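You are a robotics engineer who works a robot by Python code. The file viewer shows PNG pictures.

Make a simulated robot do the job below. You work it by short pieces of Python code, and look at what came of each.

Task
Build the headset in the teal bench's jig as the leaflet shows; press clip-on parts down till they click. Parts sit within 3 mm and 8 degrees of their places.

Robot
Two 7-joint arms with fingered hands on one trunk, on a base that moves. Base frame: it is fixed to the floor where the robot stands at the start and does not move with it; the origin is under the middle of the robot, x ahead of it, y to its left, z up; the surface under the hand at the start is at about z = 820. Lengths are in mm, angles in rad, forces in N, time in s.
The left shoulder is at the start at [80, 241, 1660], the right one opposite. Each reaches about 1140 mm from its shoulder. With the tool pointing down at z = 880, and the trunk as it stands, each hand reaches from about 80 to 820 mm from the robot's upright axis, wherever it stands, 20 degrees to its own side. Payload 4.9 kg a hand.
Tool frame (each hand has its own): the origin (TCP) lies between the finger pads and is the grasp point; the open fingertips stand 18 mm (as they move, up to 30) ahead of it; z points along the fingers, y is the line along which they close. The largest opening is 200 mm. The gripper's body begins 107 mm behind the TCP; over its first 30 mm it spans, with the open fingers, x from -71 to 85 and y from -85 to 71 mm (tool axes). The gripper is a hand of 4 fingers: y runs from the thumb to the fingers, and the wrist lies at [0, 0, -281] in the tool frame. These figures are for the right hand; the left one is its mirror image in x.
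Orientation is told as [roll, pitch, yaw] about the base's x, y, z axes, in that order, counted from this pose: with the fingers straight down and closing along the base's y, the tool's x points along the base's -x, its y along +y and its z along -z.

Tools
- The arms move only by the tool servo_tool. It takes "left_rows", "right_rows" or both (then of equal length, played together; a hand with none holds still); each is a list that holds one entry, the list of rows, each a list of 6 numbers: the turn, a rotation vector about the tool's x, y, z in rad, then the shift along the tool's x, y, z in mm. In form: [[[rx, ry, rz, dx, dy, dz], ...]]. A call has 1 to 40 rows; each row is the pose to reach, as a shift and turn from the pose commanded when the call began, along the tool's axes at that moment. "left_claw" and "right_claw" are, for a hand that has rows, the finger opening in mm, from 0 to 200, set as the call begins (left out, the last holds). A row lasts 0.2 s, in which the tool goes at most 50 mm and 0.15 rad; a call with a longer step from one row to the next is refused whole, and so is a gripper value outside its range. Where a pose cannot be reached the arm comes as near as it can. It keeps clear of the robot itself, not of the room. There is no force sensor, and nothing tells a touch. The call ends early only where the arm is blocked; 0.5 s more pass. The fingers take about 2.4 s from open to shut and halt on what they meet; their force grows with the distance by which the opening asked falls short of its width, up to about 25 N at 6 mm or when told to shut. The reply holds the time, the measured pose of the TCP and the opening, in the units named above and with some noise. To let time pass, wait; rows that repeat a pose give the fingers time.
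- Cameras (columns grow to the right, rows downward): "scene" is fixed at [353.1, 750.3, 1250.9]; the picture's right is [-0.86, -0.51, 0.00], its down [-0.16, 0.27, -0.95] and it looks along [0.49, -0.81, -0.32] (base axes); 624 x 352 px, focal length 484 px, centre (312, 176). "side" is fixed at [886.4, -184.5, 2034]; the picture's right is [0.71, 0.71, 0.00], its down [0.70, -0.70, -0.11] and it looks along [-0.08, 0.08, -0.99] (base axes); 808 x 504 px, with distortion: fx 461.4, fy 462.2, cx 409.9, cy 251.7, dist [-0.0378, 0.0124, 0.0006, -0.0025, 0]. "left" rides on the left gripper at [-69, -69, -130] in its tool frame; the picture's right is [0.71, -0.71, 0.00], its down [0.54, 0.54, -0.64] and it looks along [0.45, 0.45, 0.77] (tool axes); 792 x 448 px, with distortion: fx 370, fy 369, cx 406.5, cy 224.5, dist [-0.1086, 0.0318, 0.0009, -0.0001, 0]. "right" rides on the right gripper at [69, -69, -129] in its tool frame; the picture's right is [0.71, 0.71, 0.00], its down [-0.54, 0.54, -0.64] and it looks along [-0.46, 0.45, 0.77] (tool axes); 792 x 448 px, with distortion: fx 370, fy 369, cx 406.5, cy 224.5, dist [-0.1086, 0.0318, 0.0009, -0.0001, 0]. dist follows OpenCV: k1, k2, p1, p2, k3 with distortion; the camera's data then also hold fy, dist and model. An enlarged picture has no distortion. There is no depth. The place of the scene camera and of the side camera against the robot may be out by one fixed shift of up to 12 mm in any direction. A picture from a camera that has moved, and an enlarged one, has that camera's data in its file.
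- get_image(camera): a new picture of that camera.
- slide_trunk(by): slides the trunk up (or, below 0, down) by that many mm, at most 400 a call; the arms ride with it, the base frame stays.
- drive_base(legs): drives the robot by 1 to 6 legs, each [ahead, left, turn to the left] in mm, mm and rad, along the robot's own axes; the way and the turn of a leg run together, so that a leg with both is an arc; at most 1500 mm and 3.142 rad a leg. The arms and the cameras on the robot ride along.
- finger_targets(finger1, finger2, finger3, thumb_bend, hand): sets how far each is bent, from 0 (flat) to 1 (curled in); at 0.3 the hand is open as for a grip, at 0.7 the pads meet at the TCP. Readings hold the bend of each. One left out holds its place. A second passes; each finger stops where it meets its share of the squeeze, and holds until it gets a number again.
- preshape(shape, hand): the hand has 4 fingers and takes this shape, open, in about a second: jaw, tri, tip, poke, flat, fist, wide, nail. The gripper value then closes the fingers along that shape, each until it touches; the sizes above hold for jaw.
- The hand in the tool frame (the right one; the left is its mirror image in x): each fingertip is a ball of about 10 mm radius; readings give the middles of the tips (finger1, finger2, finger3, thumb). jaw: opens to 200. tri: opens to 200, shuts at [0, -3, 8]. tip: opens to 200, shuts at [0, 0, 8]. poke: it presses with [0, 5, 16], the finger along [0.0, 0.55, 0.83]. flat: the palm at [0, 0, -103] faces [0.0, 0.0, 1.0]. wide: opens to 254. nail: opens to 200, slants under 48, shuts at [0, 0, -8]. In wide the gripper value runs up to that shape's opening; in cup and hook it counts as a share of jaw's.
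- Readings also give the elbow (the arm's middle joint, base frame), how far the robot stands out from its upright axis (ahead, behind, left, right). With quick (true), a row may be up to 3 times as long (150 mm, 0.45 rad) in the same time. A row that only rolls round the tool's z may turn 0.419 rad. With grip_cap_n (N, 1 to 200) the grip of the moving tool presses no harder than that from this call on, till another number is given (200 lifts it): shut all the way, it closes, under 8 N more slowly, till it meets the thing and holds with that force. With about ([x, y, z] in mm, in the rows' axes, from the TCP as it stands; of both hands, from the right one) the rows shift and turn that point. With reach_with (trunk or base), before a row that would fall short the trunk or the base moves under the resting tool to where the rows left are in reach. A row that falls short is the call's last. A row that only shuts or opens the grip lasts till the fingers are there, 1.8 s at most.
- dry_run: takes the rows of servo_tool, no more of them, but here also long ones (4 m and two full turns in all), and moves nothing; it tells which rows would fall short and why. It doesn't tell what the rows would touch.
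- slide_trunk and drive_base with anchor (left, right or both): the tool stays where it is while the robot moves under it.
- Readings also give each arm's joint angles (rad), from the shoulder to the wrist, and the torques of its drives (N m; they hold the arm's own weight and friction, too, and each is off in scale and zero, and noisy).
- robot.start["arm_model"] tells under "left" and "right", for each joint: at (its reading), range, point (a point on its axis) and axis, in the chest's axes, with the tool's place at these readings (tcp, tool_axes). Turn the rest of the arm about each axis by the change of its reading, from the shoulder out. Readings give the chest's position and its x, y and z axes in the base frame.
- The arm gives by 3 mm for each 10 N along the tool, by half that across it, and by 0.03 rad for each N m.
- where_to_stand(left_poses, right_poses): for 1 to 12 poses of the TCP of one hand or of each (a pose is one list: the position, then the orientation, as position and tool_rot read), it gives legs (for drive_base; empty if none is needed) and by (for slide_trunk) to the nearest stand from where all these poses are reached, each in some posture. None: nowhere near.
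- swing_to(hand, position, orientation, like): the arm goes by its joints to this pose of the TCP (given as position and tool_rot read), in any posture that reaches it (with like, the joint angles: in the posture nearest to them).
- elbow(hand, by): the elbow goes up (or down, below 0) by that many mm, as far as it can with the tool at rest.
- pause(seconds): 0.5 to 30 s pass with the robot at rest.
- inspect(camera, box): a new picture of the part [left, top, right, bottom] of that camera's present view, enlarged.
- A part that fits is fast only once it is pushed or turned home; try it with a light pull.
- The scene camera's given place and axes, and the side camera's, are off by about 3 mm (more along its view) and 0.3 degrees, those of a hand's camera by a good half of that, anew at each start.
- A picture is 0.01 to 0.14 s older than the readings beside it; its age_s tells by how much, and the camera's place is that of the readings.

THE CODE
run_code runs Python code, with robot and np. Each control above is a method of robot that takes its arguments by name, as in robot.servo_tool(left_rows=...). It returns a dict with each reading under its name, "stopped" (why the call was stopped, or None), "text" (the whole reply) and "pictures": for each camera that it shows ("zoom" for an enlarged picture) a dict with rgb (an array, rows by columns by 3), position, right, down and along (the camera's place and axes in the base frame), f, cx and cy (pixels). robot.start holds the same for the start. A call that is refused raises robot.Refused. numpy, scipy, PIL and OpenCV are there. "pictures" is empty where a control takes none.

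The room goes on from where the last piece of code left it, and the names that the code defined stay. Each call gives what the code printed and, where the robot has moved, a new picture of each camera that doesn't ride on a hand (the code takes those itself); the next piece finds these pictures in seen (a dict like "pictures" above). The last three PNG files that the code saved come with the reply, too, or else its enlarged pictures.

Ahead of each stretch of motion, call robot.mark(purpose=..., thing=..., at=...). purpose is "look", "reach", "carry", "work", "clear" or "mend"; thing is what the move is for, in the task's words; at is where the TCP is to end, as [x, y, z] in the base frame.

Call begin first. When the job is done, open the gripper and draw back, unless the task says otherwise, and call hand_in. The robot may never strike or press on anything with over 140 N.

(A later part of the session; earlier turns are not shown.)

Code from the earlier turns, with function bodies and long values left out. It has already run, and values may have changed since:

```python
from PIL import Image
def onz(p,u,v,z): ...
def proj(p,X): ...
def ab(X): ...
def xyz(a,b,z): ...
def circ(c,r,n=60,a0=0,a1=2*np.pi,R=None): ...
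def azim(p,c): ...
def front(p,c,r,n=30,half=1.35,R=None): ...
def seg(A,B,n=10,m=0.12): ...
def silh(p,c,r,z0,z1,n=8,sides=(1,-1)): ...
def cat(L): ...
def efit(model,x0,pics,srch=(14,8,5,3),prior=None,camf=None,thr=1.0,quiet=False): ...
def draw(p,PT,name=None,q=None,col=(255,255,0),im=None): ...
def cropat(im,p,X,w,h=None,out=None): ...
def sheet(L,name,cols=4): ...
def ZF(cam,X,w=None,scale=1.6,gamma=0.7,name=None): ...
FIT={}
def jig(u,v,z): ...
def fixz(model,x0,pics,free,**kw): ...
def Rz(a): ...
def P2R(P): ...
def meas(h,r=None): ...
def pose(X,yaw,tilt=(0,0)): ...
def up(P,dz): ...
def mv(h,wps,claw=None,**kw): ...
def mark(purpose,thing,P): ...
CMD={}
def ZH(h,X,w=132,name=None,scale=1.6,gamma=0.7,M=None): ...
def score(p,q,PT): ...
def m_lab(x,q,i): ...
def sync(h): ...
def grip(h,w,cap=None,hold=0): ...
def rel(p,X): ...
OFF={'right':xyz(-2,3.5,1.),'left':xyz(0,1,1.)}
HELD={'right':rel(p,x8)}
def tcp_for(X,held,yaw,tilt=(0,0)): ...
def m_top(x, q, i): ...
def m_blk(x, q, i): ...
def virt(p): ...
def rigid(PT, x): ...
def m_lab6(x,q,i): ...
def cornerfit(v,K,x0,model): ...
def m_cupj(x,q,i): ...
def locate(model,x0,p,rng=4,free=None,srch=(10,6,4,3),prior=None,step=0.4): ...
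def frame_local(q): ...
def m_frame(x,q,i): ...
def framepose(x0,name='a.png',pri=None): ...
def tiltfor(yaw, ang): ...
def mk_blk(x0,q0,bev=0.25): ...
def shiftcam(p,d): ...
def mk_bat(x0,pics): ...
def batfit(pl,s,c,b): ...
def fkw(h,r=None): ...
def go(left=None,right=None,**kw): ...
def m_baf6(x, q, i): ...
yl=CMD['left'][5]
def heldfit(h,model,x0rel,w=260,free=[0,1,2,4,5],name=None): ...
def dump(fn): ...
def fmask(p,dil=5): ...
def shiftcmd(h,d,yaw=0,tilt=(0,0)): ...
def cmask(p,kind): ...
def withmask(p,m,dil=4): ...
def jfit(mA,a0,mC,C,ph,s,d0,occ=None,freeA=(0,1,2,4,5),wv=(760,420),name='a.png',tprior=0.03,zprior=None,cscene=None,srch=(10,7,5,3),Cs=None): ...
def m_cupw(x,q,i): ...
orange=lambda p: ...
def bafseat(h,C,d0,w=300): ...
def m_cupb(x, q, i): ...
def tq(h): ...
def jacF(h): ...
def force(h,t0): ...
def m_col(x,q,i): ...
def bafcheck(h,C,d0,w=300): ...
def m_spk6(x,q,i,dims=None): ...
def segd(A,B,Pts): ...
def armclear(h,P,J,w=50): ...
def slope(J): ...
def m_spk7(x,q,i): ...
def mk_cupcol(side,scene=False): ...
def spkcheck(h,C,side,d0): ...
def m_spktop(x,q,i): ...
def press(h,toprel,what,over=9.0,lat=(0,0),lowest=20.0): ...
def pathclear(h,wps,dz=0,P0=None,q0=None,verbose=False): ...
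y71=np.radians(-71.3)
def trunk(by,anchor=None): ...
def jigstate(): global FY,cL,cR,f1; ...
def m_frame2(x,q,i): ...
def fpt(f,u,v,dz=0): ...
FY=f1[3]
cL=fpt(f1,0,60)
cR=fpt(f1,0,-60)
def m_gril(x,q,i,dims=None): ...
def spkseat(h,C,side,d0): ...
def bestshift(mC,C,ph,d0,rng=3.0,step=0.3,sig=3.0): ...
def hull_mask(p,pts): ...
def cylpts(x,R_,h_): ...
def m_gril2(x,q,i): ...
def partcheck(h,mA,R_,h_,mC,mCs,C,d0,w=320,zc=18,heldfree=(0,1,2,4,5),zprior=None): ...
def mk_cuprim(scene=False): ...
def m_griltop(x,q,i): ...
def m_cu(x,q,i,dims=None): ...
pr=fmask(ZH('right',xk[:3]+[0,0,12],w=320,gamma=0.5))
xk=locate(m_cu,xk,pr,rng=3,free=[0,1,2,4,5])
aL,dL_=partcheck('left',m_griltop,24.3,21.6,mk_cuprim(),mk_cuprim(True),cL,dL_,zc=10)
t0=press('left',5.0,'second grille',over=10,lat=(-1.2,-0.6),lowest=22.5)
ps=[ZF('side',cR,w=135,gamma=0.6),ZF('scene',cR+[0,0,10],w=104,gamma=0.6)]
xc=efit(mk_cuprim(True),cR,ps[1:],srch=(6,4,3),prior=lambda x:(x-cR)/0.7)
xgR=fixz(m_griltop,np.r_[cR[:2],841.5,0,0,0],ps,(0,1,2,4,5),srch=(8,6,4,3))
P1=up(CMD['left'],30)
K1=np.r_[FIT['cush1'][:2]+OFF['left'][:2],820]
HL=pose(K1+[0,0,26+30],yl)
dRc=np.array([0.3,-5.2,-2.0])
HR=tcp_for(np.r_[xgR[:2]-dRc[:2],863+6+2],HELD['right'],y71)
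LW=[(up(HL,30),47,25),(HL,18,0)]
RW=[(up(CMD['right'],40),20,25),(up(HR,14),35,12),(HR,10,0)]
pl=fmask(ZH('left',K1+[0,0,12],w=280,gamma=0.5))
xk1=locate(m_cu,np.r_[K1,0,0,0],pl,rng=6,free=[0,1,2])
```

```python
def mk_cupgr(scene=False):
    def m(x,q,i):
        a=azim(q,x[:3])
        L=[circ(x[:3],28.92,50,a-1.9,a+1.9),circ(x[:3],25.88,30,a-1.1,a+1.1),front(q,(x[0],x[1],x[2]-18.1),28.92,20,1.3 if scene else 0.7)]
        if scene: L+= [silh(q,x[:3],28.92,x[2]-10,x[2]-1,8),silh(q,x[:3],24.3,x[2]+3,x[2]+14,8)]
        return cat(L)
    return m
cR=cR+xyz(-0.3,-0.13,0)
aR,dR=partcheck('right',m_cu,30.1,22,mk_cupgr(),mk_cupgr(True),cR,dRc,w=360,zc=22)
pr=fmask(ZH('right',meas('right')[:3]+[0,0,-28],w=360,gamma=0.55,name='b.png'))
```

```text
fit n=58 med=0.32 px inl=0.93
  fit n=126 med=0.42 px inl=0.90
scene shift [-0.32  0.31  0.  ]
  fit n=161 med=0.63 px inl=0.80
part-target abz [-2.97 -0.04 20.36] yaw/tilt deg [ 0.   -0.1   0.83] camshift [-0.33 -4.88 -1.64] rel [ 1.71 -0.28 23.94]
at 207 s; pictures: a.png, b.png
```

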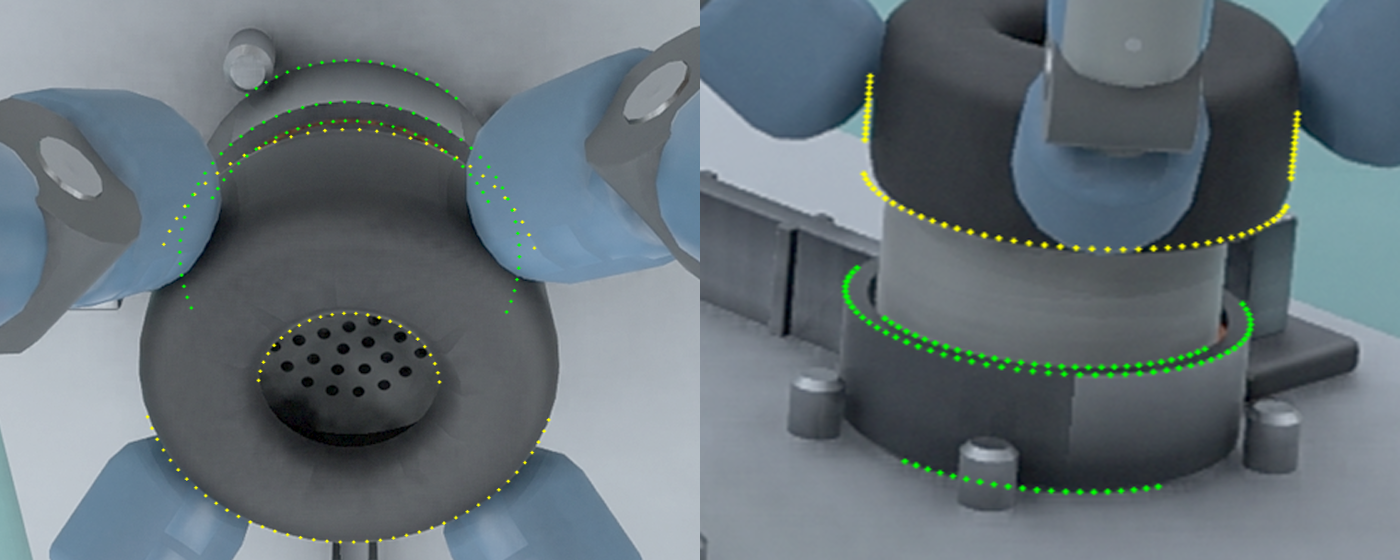

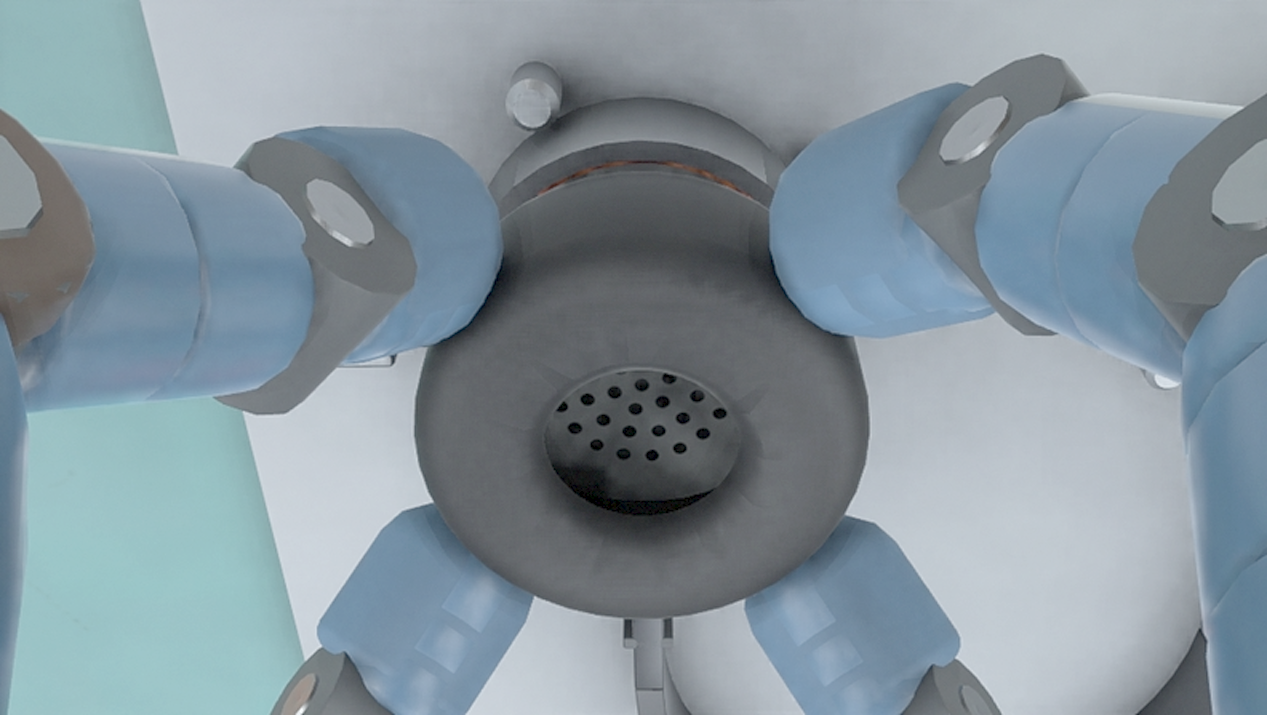

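```python
sync('left'); sync('right'); HELD['right']=np.array([1.7,-0.28,23.95])
TLf=shiftcmd('left',xk1[:3]+[0,0,26.5]-pl['M'][:3])
r=go(left=[(up(TLf,20),8,6),(TLf,9,0)],right=[(shiftcmd('right',xyz(2.7,0,0.3)),2,0)],stretch=False)
aR,dR=partcheck('right',m_cu,30.1,22,mk_cupgr(),mk_cupgr(True),cR,dR,w=360,zc=22)
pl=fmask(ZH('left',xk1[:3]+[0,0,12],w=320,gamma=0.5))
xk1=locate(m_cu,xk1,pl,rng=4,free=[0,1,2]); print(xk1,rel(pl,xk1[:3])); _=draw(pl,m_cu(xk1,pl,0),name='b.png')
```

```text
t208.4 left abz [734.09 629.06 848.1 ] yaw -115.9 err [ 0.5  -3.97  1.03] [4. 3. 0.] w 74.8 q [-0.14 -0.19  0.83  1.82  0.14 -1.69 -0.49] chest z 1565.2
t208.4 right abz [712.64  -0.76 890.7 ] yaw -71.0 err [0.18 0.1  0.4 ] [2. 5. 0.] w 56.4 q [ 0.04 -0.17 -0.39  1.96 -0.07 -1.8  -0.62] chest z 1565.2
   fk-true [-9.16 -4.98 -3.88]  read-true [-4.59 -6.09 -3.84]
   fk-true [-3.3   4.5  -0.38]  read-true [ 0.31  3.46 -2.59]
  fit n=57 med=0.27 px inl=0.98
  fit n=125 med=0.38 px inl=0.92
scene shift [-0.31  0.33  0.  ]
  fit n=173 med=0.61 px inl=0.83
part-target abz [ 0.89 -0.82 21.19] yaw/tilt deg [ 0.   -0.21  0.66] camshift [-0.   -6.04 -1.27] rel [ 1.5  -0.15 24.17]
  fit n=93 med=0.70 px inl=0.88
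[936.76 239.31 821.48   0.     0.     0.  ] [ 1.02 -0.68 26.62]
at 208 s; pictures: scene, side, a.png, b.png
```

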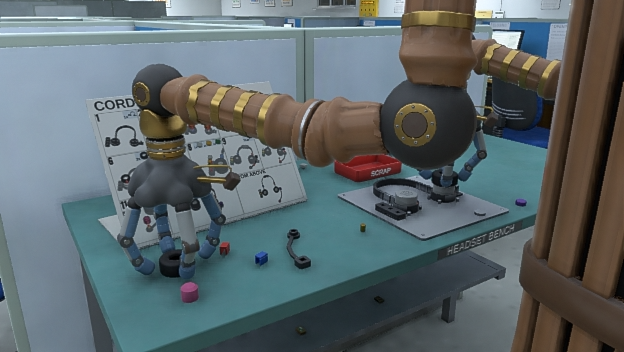

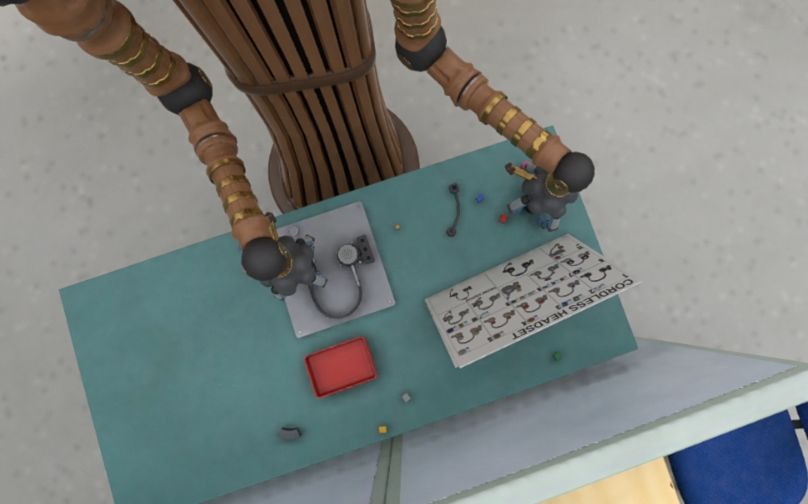

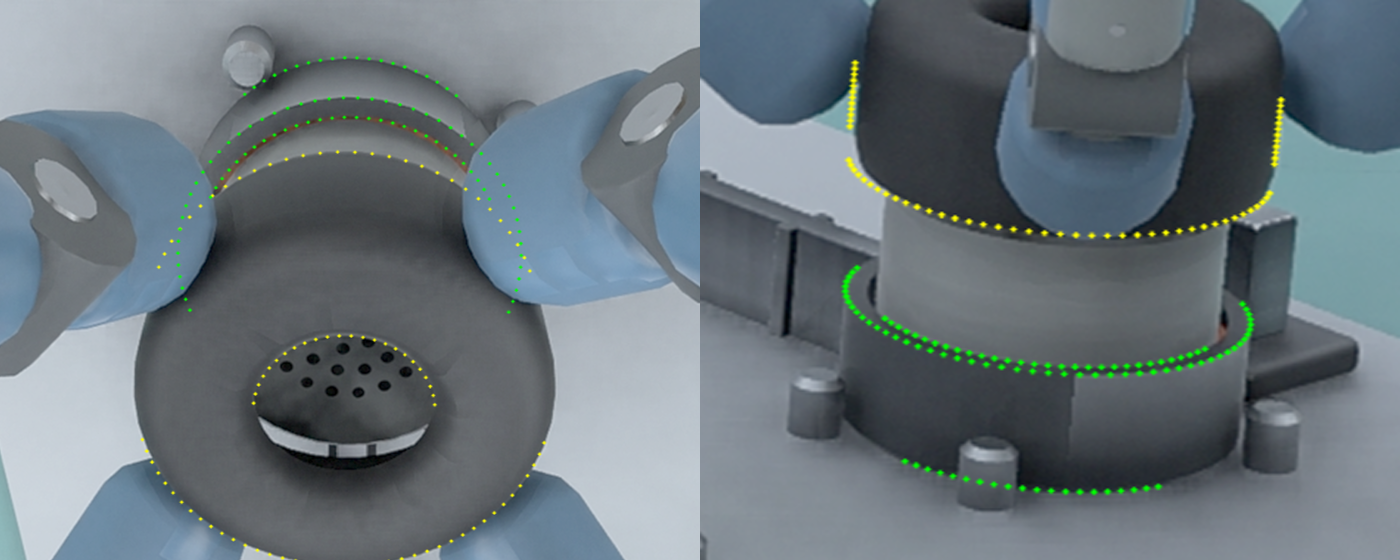

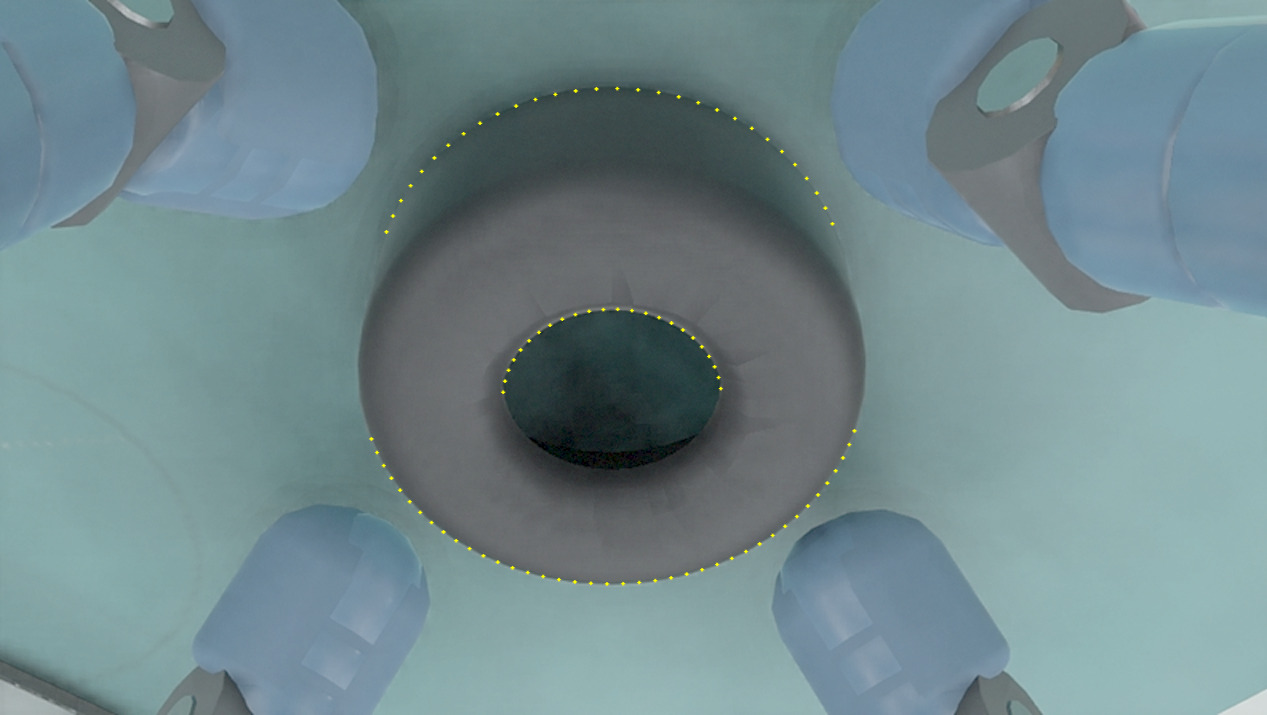

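```python
t0=tq('right')
Pa=shiftcmd('right',xyz(-0.7,0.7,-1.0))
r=go(left=[(CMD['left'].copy(),10,0)],right=[(Pa,1.5,0),(up(Pa,-6.5),2.5,0)],lc=0,grip_cap_n=8)
print(force('right',t0))
aR,dR=partcheck('right',m_cu,30.1,22,mk_cupgr(),mk_cupgr(True),cR,dR,w=360,zc=18)
```

```text
t209.6 left abz [734.18 628.89 848.3 ] yaw -115.9 err [ 0.5  -4.17  1.23] [4. 2. 0.] w 56.2 q [-0.14 -0.19  0.83  1.82  0.14 -1.69 -0.49] chest z 1565.1
t209.6 right abz [711.97   0.36 883.6 ] yaw -71.0 err [0.4  0.46 0.8 ] [2. 5. 0.] w 56.8 q [ 0.04 -0.17 -0.39  1.94 -0.07 -1.79 -0.62] chest z 1565.1
   fk-true [-8.68 -4.95 -3.16]  read-true [-4.5  -6.27 -3.64]
   fk-true [-3.27  3.64  0.17]  read-true [ 0.34  3.88 -2.19]
(np.float64(1.7263038347080533), array([-1.87,  1.45,  3.02]))
  fit n=58 med=0.44 px inl=0.83
  fit n=118 med=0.38 px inl=0.92
scene shift [-0.22  0.34  0.  ]
  fit n=164 med=0.60 px inl=0.85
part-target abz [ 0.36 -0.57 14.52] yaw/tilt deg [ 0.   -0.55 -0.32] camshift [-0.21 -7.12 -0.77] rel [ 1.75 -0.13 24.25]
at 210 s; pictures: scene, side, a.png
```

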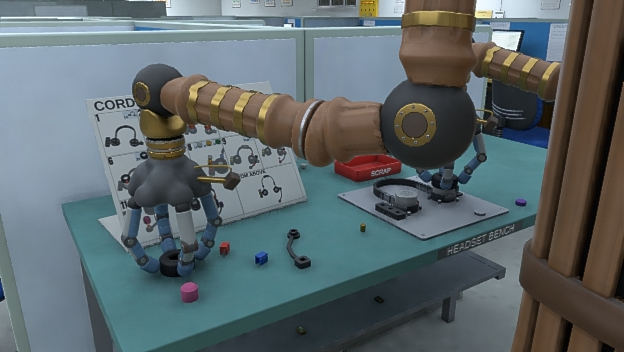

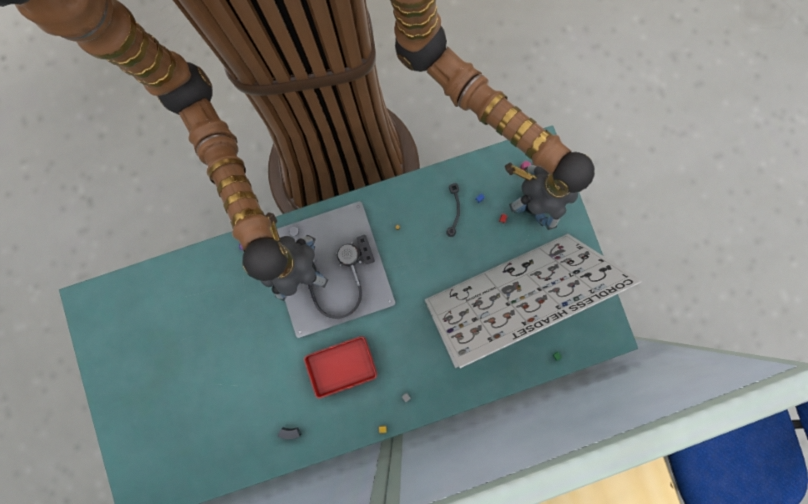

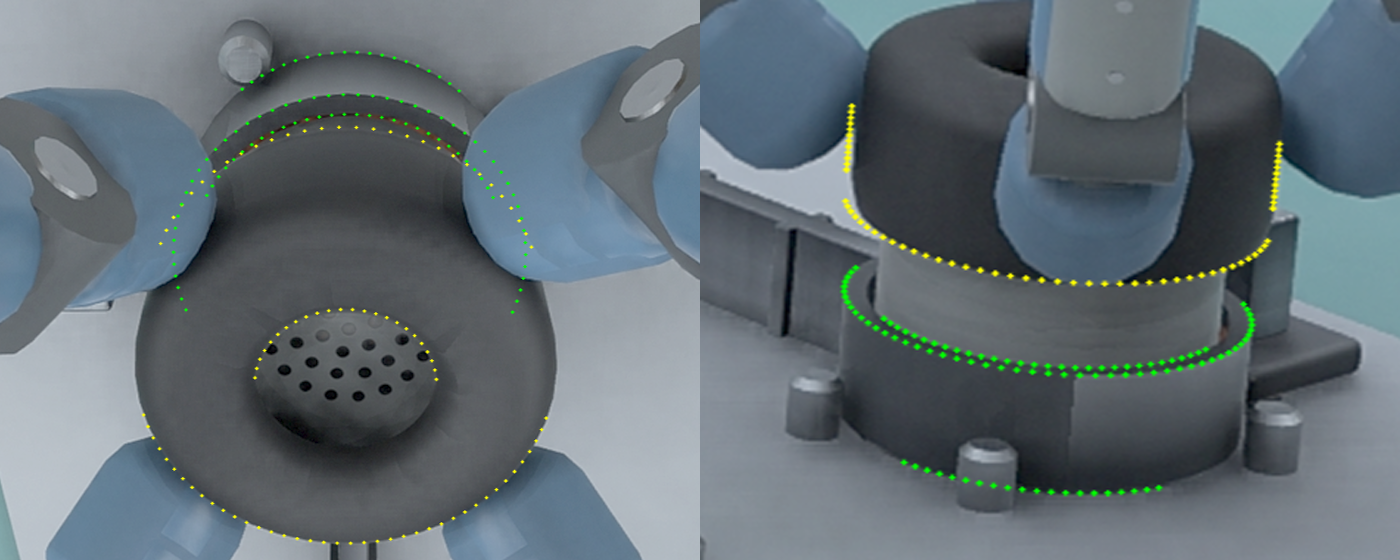

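```python
r=mv('right',[(up(CMD['right'],-14.3),4,0)])
print(force('right',t0))
def mk_cuplow(scene=False):
    def m(x,q,i):
        L=[front(q,(x[0],x[1],x[2]-18.1),28.92,30,1.3 if scene else 0.9)]
        if scene: L+= [silh(q,x[:3],28.92,x[2]-10,x[2]-2,8)]
        return cat(L)
    return m
aR,dR=partcheck('right',m_cu,30.1,22,mk_cuplow(),mk_cuplow(True),cR,dR,w=360,zc=12,zprior=(-1.2,0.5))
```

```text
t210.7 right abz [711.65  -1.47 870.9 ] yaw -71.0 err [-0.7  -1.04  2.4 ] [2. 5. 0.] w 56.8 q [ 0.04 -0.17 -0.39  1.92 -0.07 -1.75 -0.62] chest z 1565.3
   fk-true [-3.76  3.92  1.36]  read-true [ 0.02  2.05 -0.59]
(np.float64(-1.0661263990918464), array([-1.65, -0.25, -0.21]))
  fit n=57 med=0.26 px inl=0.93
  fit n=42 med=0.82 px inl=0.64
scene shift [0.61 0.44 0.  ]
  fit n=133 med=0.37 px inl=0.85
part-target abz [ 1.04 -0.01  0.45] yaw/tilt deg [ 0.   -0.05 -0.12] camshift [ 1.54 -5.51 -2.13] rel [ 1.77  0.1  24.25]
at 211 s; pictures: scene, side, a.png
```

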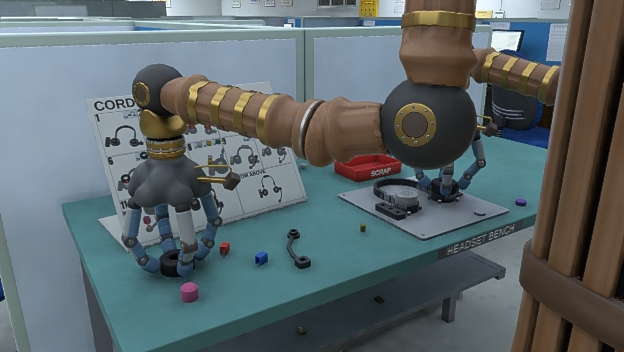

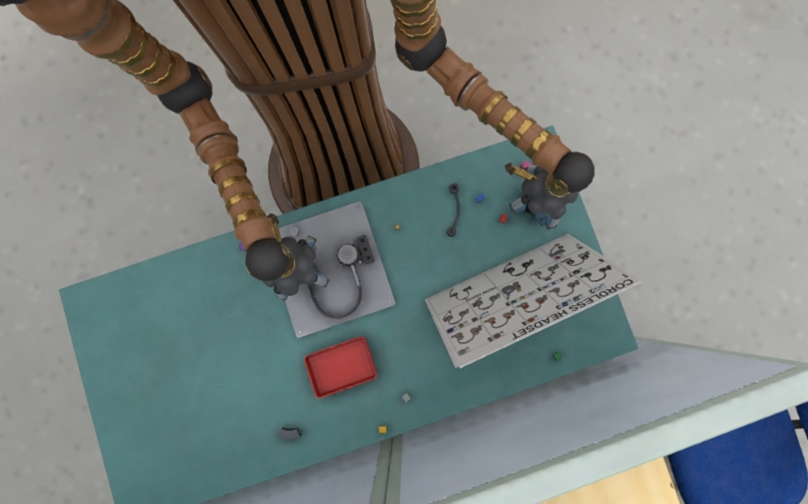

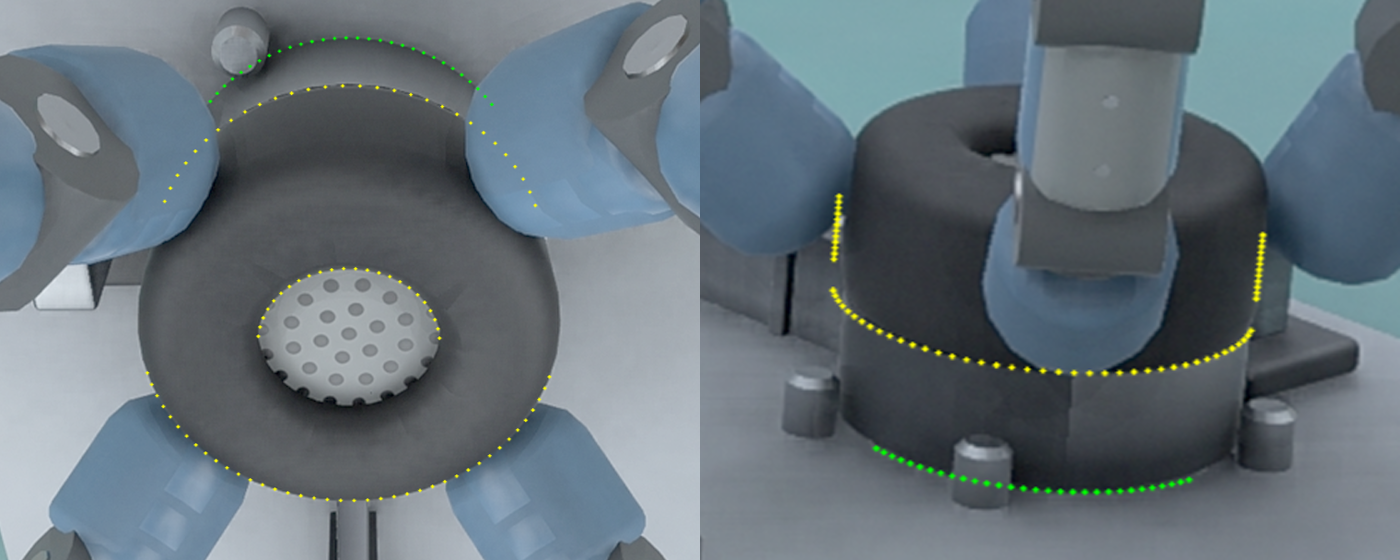

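```python
mark('clear','cushion',CMD['right'])
r=grip('right',68,cap=200)
t0=press('right',0.3,'cushion',over=10.5,lat=(1.5,0),lowest=22.0)
s=ZF('scene',jig(0,0,850),w=104,gamma=0.6,name='b.png')
pl=fmask(ZH('left',xk1[:3]+[0,0,12],w=320,gamma=0.5))
xk1=locate(m_cu,xk1,pl,rng=4,free=[0,1,2,4,5]); HELD['left']=rel(pl,xk1[:3]); print(xk1,HELD['left']); _=draw(pl,m_cu(xk1,pl,0),name='a.png')
```

```text
t211.9 right abz [711.97   0.59 870.2 ] yaw -71.0 err [0.5  0.66 1.7 ] [2. 5. 0.] w 67.6 q [ 0.04 -0.17 -0.39  1.91 -0.07 -1.75 -0.62] chest z 1565.2
   fk-true [-3.51  3.88  0.34]  read-true [ 0.34  4.11 -1.29]
[[43.3, -0.1, 7.5], [-0.8, 42.9, 8.1], [-43.8, -0.2, 8.8], [-0.3, -43.0, 7.8]]
t213.0 right abz [710.59   0.68 894.7 ] yaw -71.0 err [-0.22 -0.06  0.5 ] [-0.  3. -0.] w 68.2 q [ 0.03 -0.17 -0.39  1.97 -0.07 -1.81 -0.61] chest z 1565.2
   fk-true [-3.88  3.83 -0.87]  read-true [ 0.02  3.15 -2.49]
t216.1 right abz [710.36   1.13 894.6 ] yaw -71.0 err [-0.22  0.44  0.4 ] [2. 5. 0.] w 0.0 q [ 0.03 -0.17 -0.39  1.97 -0.07 -1.81 -0.61] chest z 1565.2
   fk-true [-3.96  3.74 -0.87]  read-true [-0.2   3.6  -2.59]
[[9.3, 0.5, 9.3], [1.5, 11.6, 8.6], [-9.7, 1.5, 10.1], [-0.3, -9.6, 8.2]]
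t217.0 right abz [709.6    0.42 889.8 ] yaw -71.2 err [-1.22  0.14 10.1 ] [-1.  8. -2.] w 0.0 q [ 0.03 -0.17 -0.39  1.95 -0.07 -1.8  -0.61] chest z 1565.3
   fk-true [-6.24  3.89  7.78]  read-true [-0.96  2.88  7.11]
dz fk -5.852187094958936 force (np.float64(-24.75183275964769), array([ 13.09,  -0.36, -31.63])) [[10.0, 0.9, 7.7], [1.0, 11.0, 9.5], [-8.8, 0.9, 8.5], [-0.5, -8.1, 7.9]]
  fit n=60 med=0.27 px inl=0.92
[935.95 239.86 822.37   0.    -0.01   0.01] [ 0.62 -1.22 25.73]
at 217 s; pictures: scene, side, b.png, a.png
```

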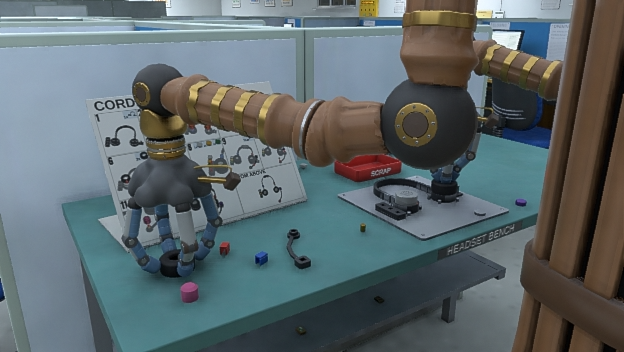

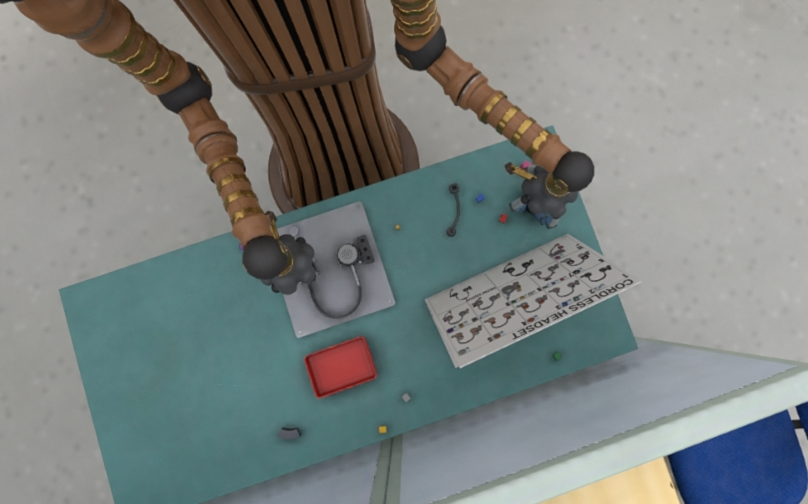

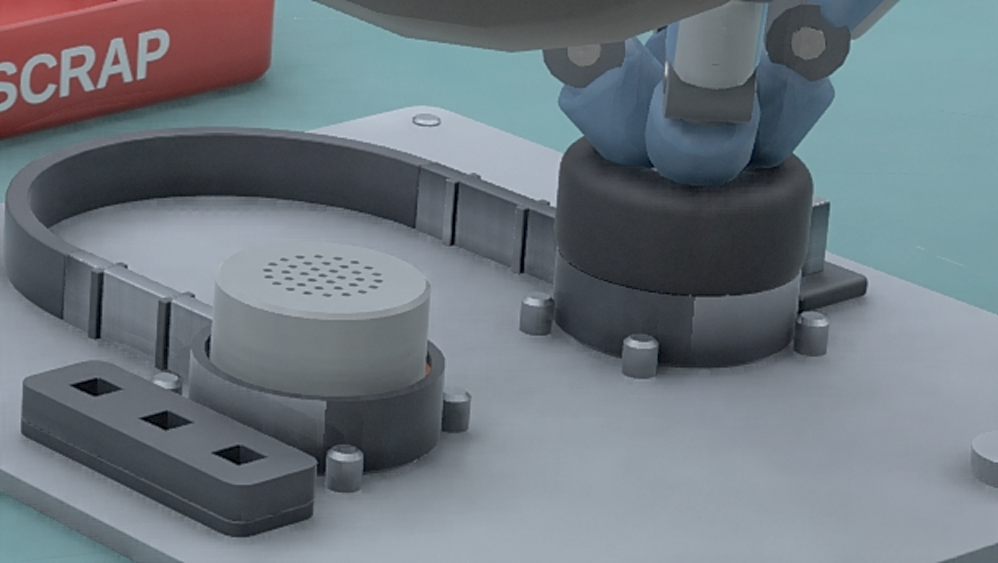

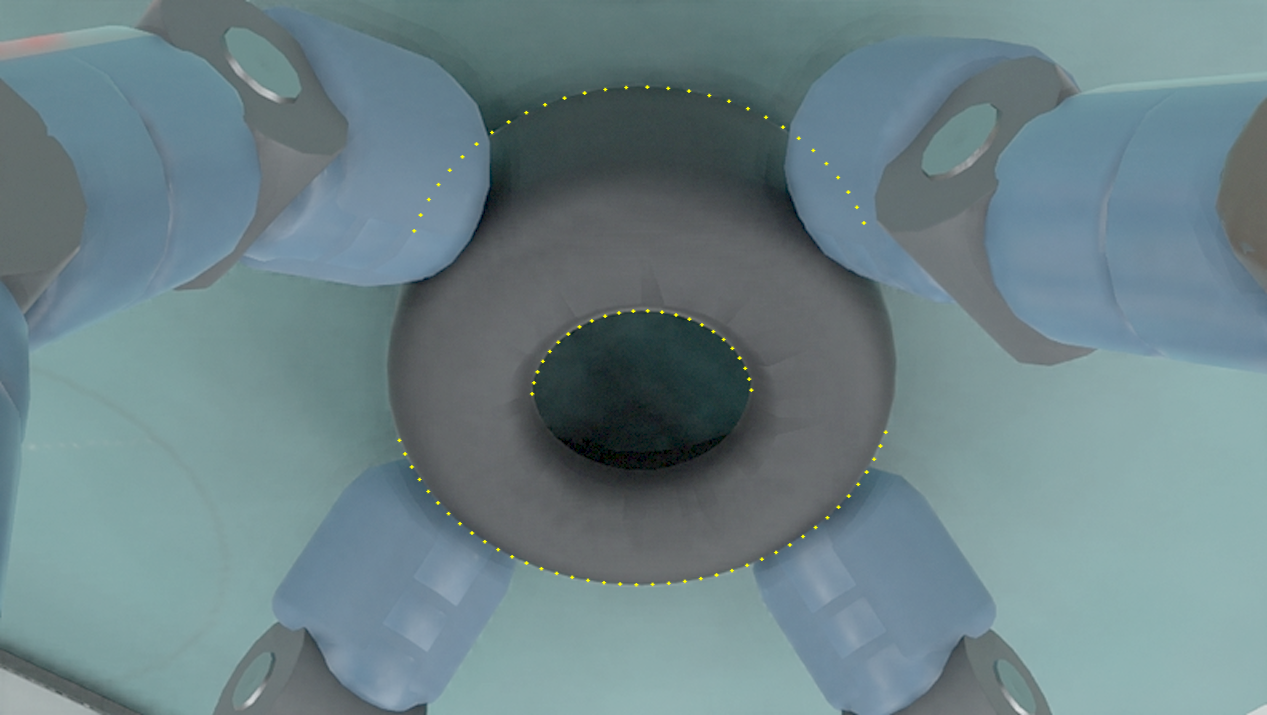

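```python
ps=[ZF('side',cL,w=135,gamma=0.6),ZF('scene',cL+[0,0,10],w=104,gamma=0.6)]
xc=efit(mk_cuprim(True),cL,ps[1:],srch=(6,4,3),prior=lambda x:(x-cL)/0.7)
xgL=fixz(m_griltop,np.r_[cL[:2],841.5,0,0,0],ps,(0,1,2,4,5),srch=(8,6,4,3)); print('gril L - cup',ab(xgL[:3]-cL),np.degrees(xgL[4:]),ab(xc-cL))
PADX=xyz(1093,-163,830)
pp1=ZF('side',PADX,w=90,gamma=0.6); pp2=ZF('scene',PADX,w=70,gamma=0.6)
sheet([cropat(q['rgb'],q,PADX,500,400,750) for q in (pp1,pp2)],'a.png',2)
print(proj(pp1,PADX),proj(pp2,PADX),pp1['rgb'].shape,pp2['rgb'].shape)
```

```text
fit n=119 med=0.31 px inl=0.91
  fit n=205 med=0.33 px inl=0.95
gril L - cup [-0.23 -0.49 -2.38] [0.07 0.09] [-0.09 -0.66  0.14]
[[651.99 397.29]] [[500.88 278.42]] (811, 1293, 3) (563, 998, 3)
at 217 s; pictures: a.png
```

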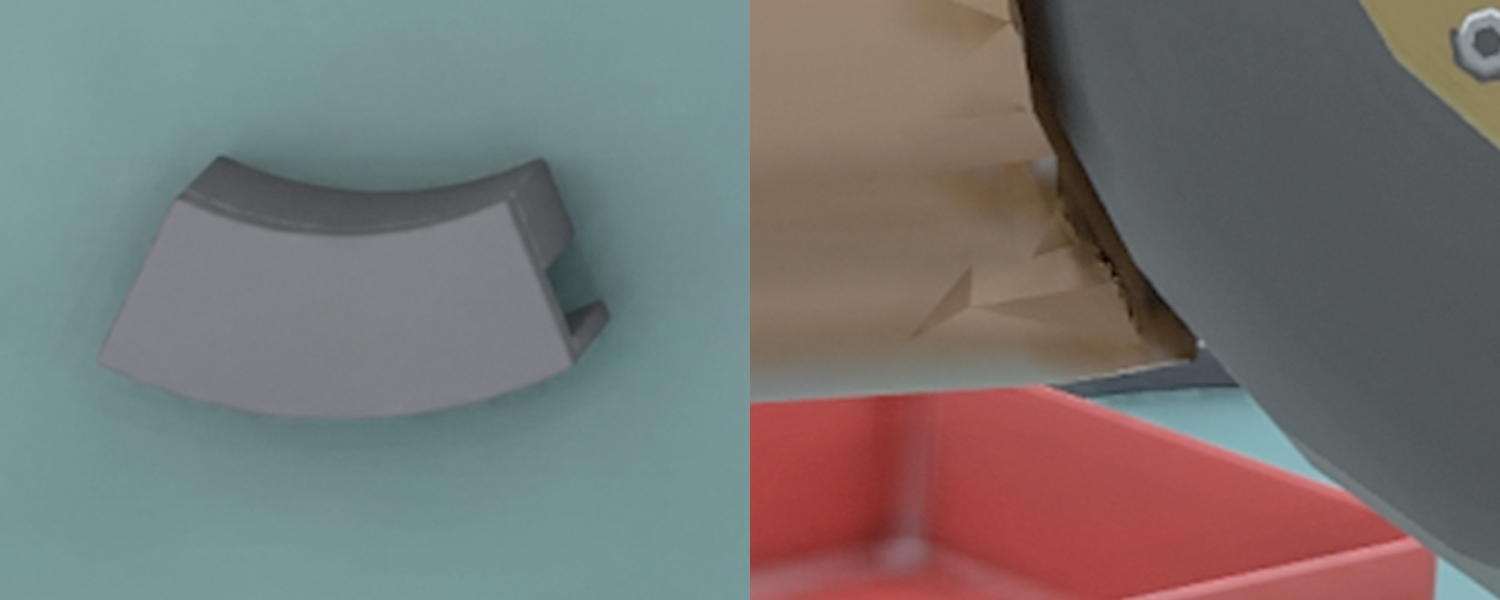

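```python
cL=cL+xyz(-0.15,-0.55,0)
def c2px(u,v): c=proj(pp1,PADX)[0]; return (c[0]+(u-375)/1.5,c[1]+(v-300)/1.5)
zt=836
K={n:onz(pp1,*c2px(*uv),zt) for n,uv in dict(i1=(178,200),i2=(508,203),o1=(98,360),o2=(573,365),im=(345,235),om=(340,418)).items()}
Kb={n:onz(pp1,*c2px(*uv),820) for n,uv in dict(i1=(222,156),i2=(543,158),s1=(577,233),s2=(600,300),o2=(610,318)).items()}
for n in K: print(n,ab(K[n]))
for n in Kb: print('b',n,ab(Kb[n]))
PAD=dict(Ri=46.,Ro=66.,ha=0.41,h=16.)
def m_pad(x,q,i,dims=None,bottom=True):
    # x: point on the band's centre line (R60) at the pad's middle, bottom z, yaw (direction of convex side), tx, ty
    Ri,Ro,ha,h_=(PAD['Ri'],PAD['Ro'],PAD['ha'],PAD['h']) if dims is None else dims
    O=np.array([-60.,0,0]); pt=lambda r_,a_,z_: O+[r_*np.cos(a_),r_*np.sin(a_),z_]
    L=[circ(O+[0,0,h_],Ri,24,-ha*0.92,ha*0.92),circ(O+[0,0,h_],Ro,30,-ha*0.92,ha*0.92),seg(pt(Ri,ha,h_),pt(Ro,ha,h_),10),seg(pt(Ri,-ha,h_),pt(Ro,-ha,h_),10)]
    cl=Rz(x[3]).T@(q['position']-x[:3])
    if bottom:
        if cl[0]<-25: L+=[circ(O,Ri,24,-ha*0.9,ha*0.9)]
        if cl[0]>15: L+=[circ(O,Ro,24,-ha*0.9,ha*0.9)]
        for sg in (1,-1):
            if (cl-pt(55,sg*ha,0))@np.array([-np.sin(ha),sg*np.cos(ha),0])>15:
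                L+=[seg(pt(Ri,sg*ha,0),pt(Ri+9,sg*ha,0),6),seg(pt(Ri,sg*ha,0),pt(Ri,sg*ha,h_),6),seg(pt(Ro,sg*ha,0),pt(Ro,sg*ha,h_),6)]
    return rigid(cat(L),x)
dv=K['om']-K['im']; yw0=np.arctan2(dv[1],dv[0]); X0=K['om']-6*dv/np.linalg.norm(dv)
y=efit(lambda y,q,i:m_pad(np.r_[y[:2],820,y[2],0,0],q,i,y[3:7]),np.r_[X0[:2],yw0,46,66,0.41,16],[pp1],srch=(12,8,5,3),prior=lambda y:np.array([(y[4]-66)/3]))
print(ab(np.r_[y[:2],0]),np.degrees(y[2]),np.degrees(y[2]-FY),y[3:])
xp=np.r_[y[:2],820,y[2],0,0]
Image.fromarray(cropat(draw(pp1,m_pad(xp,pp1,0,y[3:7])),pp1,PADX,440,300,1100)).save('a.png')
```

```text
i1 [1073.69 -179.65  836.  ]
i2 [1086.4  -143.04  836.  ]
o1 [1088.03 -193.8   836.  ]
o2 [1106.36 -141.21  836.  ]
im [1083.75 -162.24  836.  ]
om [1103.36 -168.84  836.  ]
b i1 [1073.17 -178.67  820.  ]
b i2 [1085.6  -142.53  820.  ]
b s1 [1095.13 -141.23  820.  ]
b s2 [1103.35 -140.91  820.  ]
b o2 [1105.7  -140.39  820.  ]
  fit n=115 med=0.22 px inl=0.97
[1096.66 -166.36    0.  ] -45.4288548882589 -19.992384195267277 [45.82 66.31  0.43 19.22]
at 217 s; pictures: a.png
```

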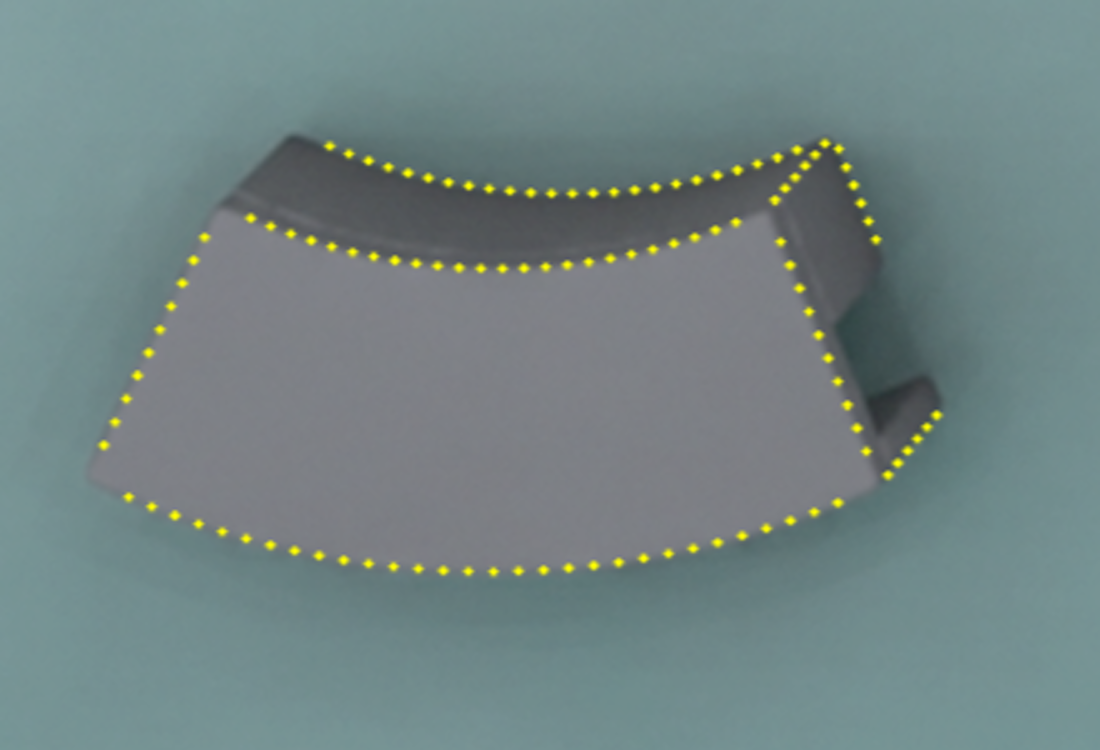

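```python
PAD.update(Ri=45.9,Ro=66.2,ha=0.43,h=18.5)
P1=up(CMD['right'],30)
mark('clear','cushion',P1)
r=go(left=[(up(CMD['left'],18),8,0)],right=[(P1,22,0)])
sync('left'); sync('right'); CMD['left'][5]=yl
ypad=xp[3]-np.pi/2
Xc=xp[:3]+Rz(xp[3])@np.array([-4,0,0])+OFF['right']
HR=pose(Xc+[0,0,27+26+55],ypad)
HL=tcp_for(np.r_[xgL[:2]-np.array([-0.1,-5.4]),863.2+5+1],HELD['left'],yl)
LW=[(up(CMD['left'],45),25,30),(up(HL,18),47,16),(HL,10,0)]
RW=[(pose(xyz(760,-40,935),np.radians(-80)),35,30),(HR,47,0)]
pathclear('left',LW); go(left=LW,right=RW,dry=True)
mark('carry','second cushion over the left grille; right hand to the pad',HL)
r=go(left=LW,right=RW,rc=68,stretch=False)
aL,dL_=partcheck('left',m_cu,30.1,22,mk_cupgr(),mk_cupgr(True),cL,[-0.1,-5.4,-1],w=360,zc=22)
pr=fmask(ZH('right',Xc+[0,0,10],w=180,gamma=0.55,name='b.png'))
```

```text
t218.1 left abz [732.35 629.88 866.2 ] yaw -115.7 err [-0.7  -2.47  1.13] [2. 1. 2.] w 54.0 q [-0.14 -0.19  0.83  1.86  0.14 -1.73 -0.49] chest z 1564.3
t218.1 right abz [710.89  -0.39 911.4 ] yaw -71.2 err [-0.42 -1.16  1.7 ] [ 0.  2. -2.] w 0.0 q [ 0.03 -0.17 -0.39  2.   -0.07 -1.85 -0.61] chest z 1564.3
   fk-true [-9.66 -3.55 -3.39]  read-true [-6.33 -5.28 -3.74]
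   fk-true [-5.21  3.97 -1.17]  read-true [ 0.33  2.07 -1.29]
14 rows {'fore': 232, 'wrist': 223, 'neck': 164, 'hand': 51, 'cam': 233, 'wall_hand': 415, 'wall_cam': 534, '-err': -0.0} q [-0.46 -0.12 -0.09  1.94 -0.01 -1.82  0.71]
14 rows; every row is in reach
left fingertips at the last pose, as now bent (base frame): [[677.0, -241.0, 887.0], [725.0, -224.0, 886.0], [709.0, -175.0, 886.0], [659.0, -192.0, 887.0]]
right fingertips at the last pose, as now bent (base frame): [[914.0, -621.0, 920.0], [915.0, -634.0, 919.0], [901.0, -635.0, 919.0], [901.0, -621.0, 920.0]]
t222.1 left abz [714.17 118.73 894.5 ] yaw -115.7 err [ 3.22 -2.42 -0.43] [2. 1. 6.] w 53.6 q [-0.42 -0.14 -0.13  1.95 -0.02 -1.81  0.71] chest z 1565.8
t222.1 right abz [1089.83 -158.12  924.9 ] yaw -135.6 err [-0.3   2.86 -3.1 ] [ 3. -1. -2.] w 66.4 q [ 0.    0.76 -0.2   0.76  0.14 -1.51  0.31] chest z 1565.8
   fk-true [-8.56 -4.14 -2.96]  read-true [-2.38 -6.01 -4.17]
   fk-true [-7.26  3.92 -1.08]  read-true [-1.21  4.51 -4.39]
  fit n=60 med=0.25 px inl=1.00
  fit n=126 med=0.38 px inl=0.90
scene shift [-0.61  0.22  0.  ]
  fit n=154 med=0.45 px inl=0.92
part-target abz [ 3.11  0.28 22.21] yaw/tilt deg [ 0.   -0.35  0.16] camshift [-0.73 -4.07 -2.  ] rel [ 0.64 -0.77 26.22]
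at 222 s; pictures: scene, side, a.png, b.png
```

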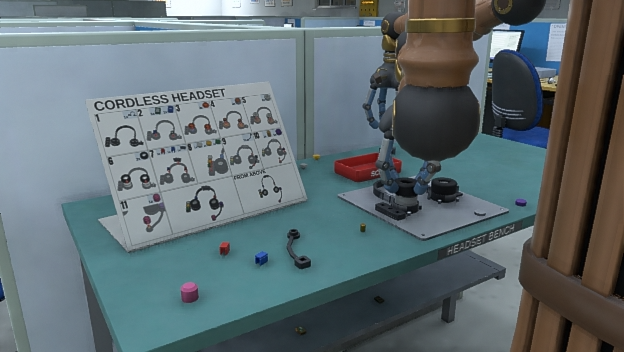

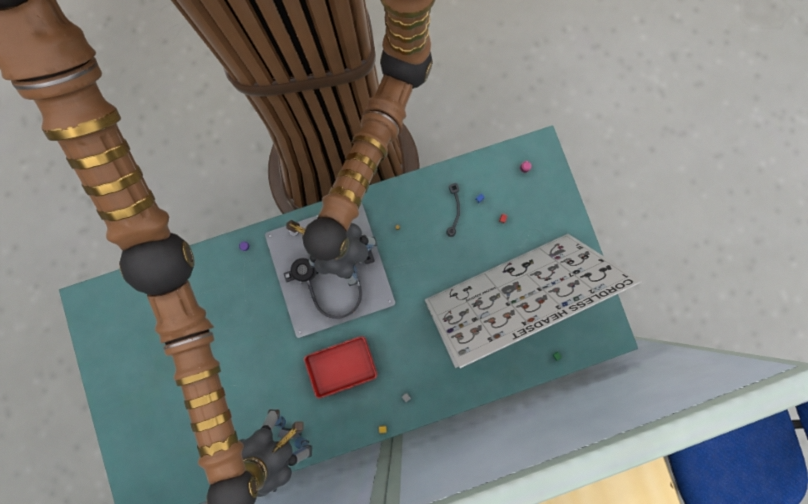

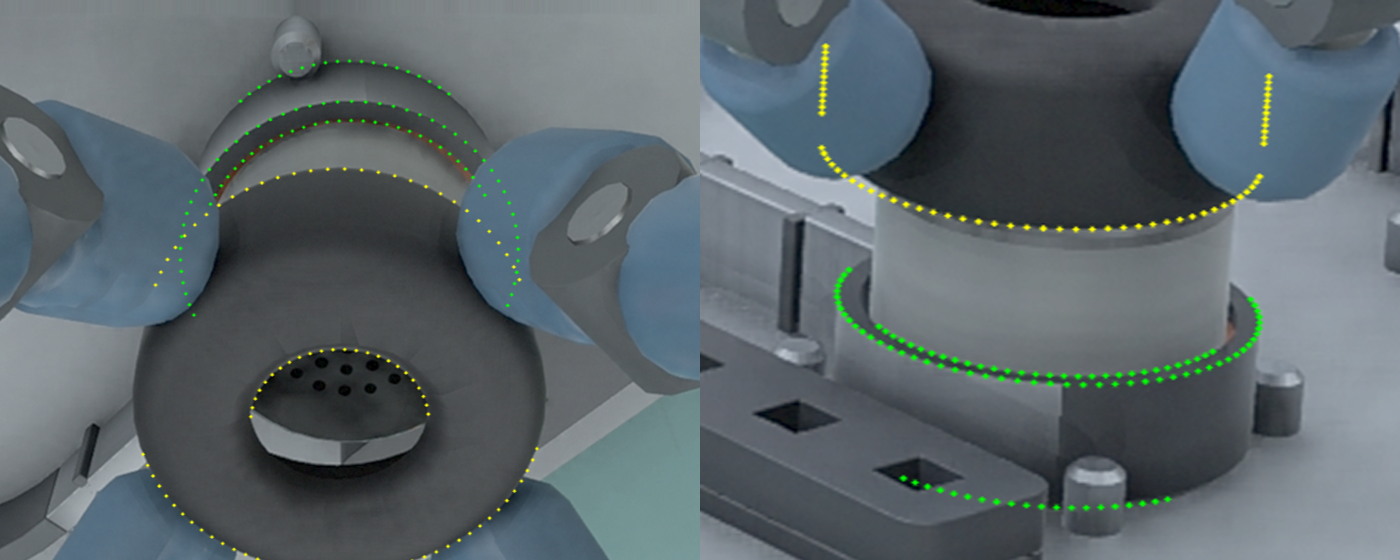

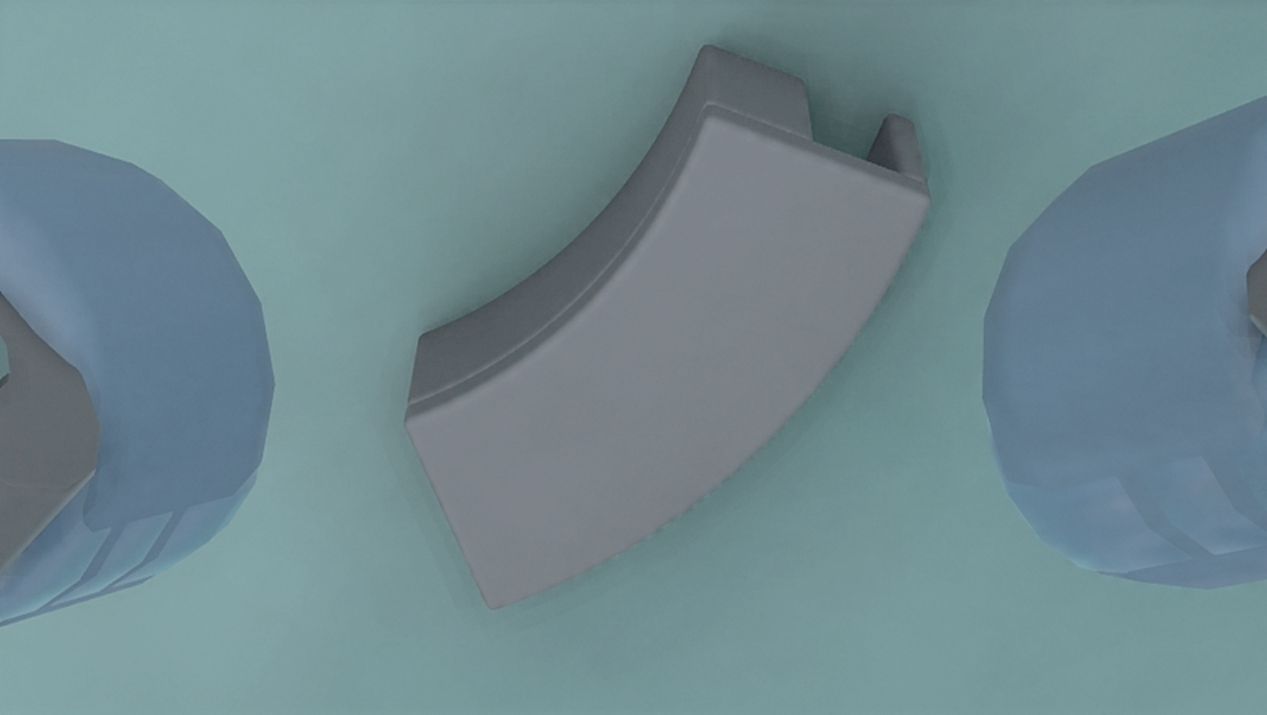

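```python
HELD['left']=np.array([0.64,-0.77,26.2])
r=mv('left',[(shiftcmd('left',xyz(-2.8,-0.3,-1.2)),2,0)])
aL,dL_=partcheck('left',m_cu,30.1,22,mk_cupgr(),mk_cupgr(True),cL,dL_,w=360,zc=22)
```

```text
t223.0 left abz [710.87 119.77 892.7 ] yaw -115.9 err [ 3.36 -0.99 -1.03] [2. 1. 3.] w 53.6 q [-0.42 -0.14 -0.13  1.95 -0.02 -1.81  0.71] chest z 1565.8
   fk-true [-9.56 -4.6  -2.43]  read-true [-2.88 -4.67 -4.77]
  fit n=60 med=0.38 px inl=0.98
  fit n=124 med=0.42 px inl=0.91
scene shift [-0.59  0.23  0.  ]
  fit n=151 med=0.57 px inl=0.87
part-target abz [ 0.3   0.46 20.51] yaw/tilt deg [ 0.   -0.55  0.22] camshift [-0.66 -4.95 -1.95] rel [ 0.54 -0.73 26.17]
at 223 s; pictures: scene, side, a.png
```

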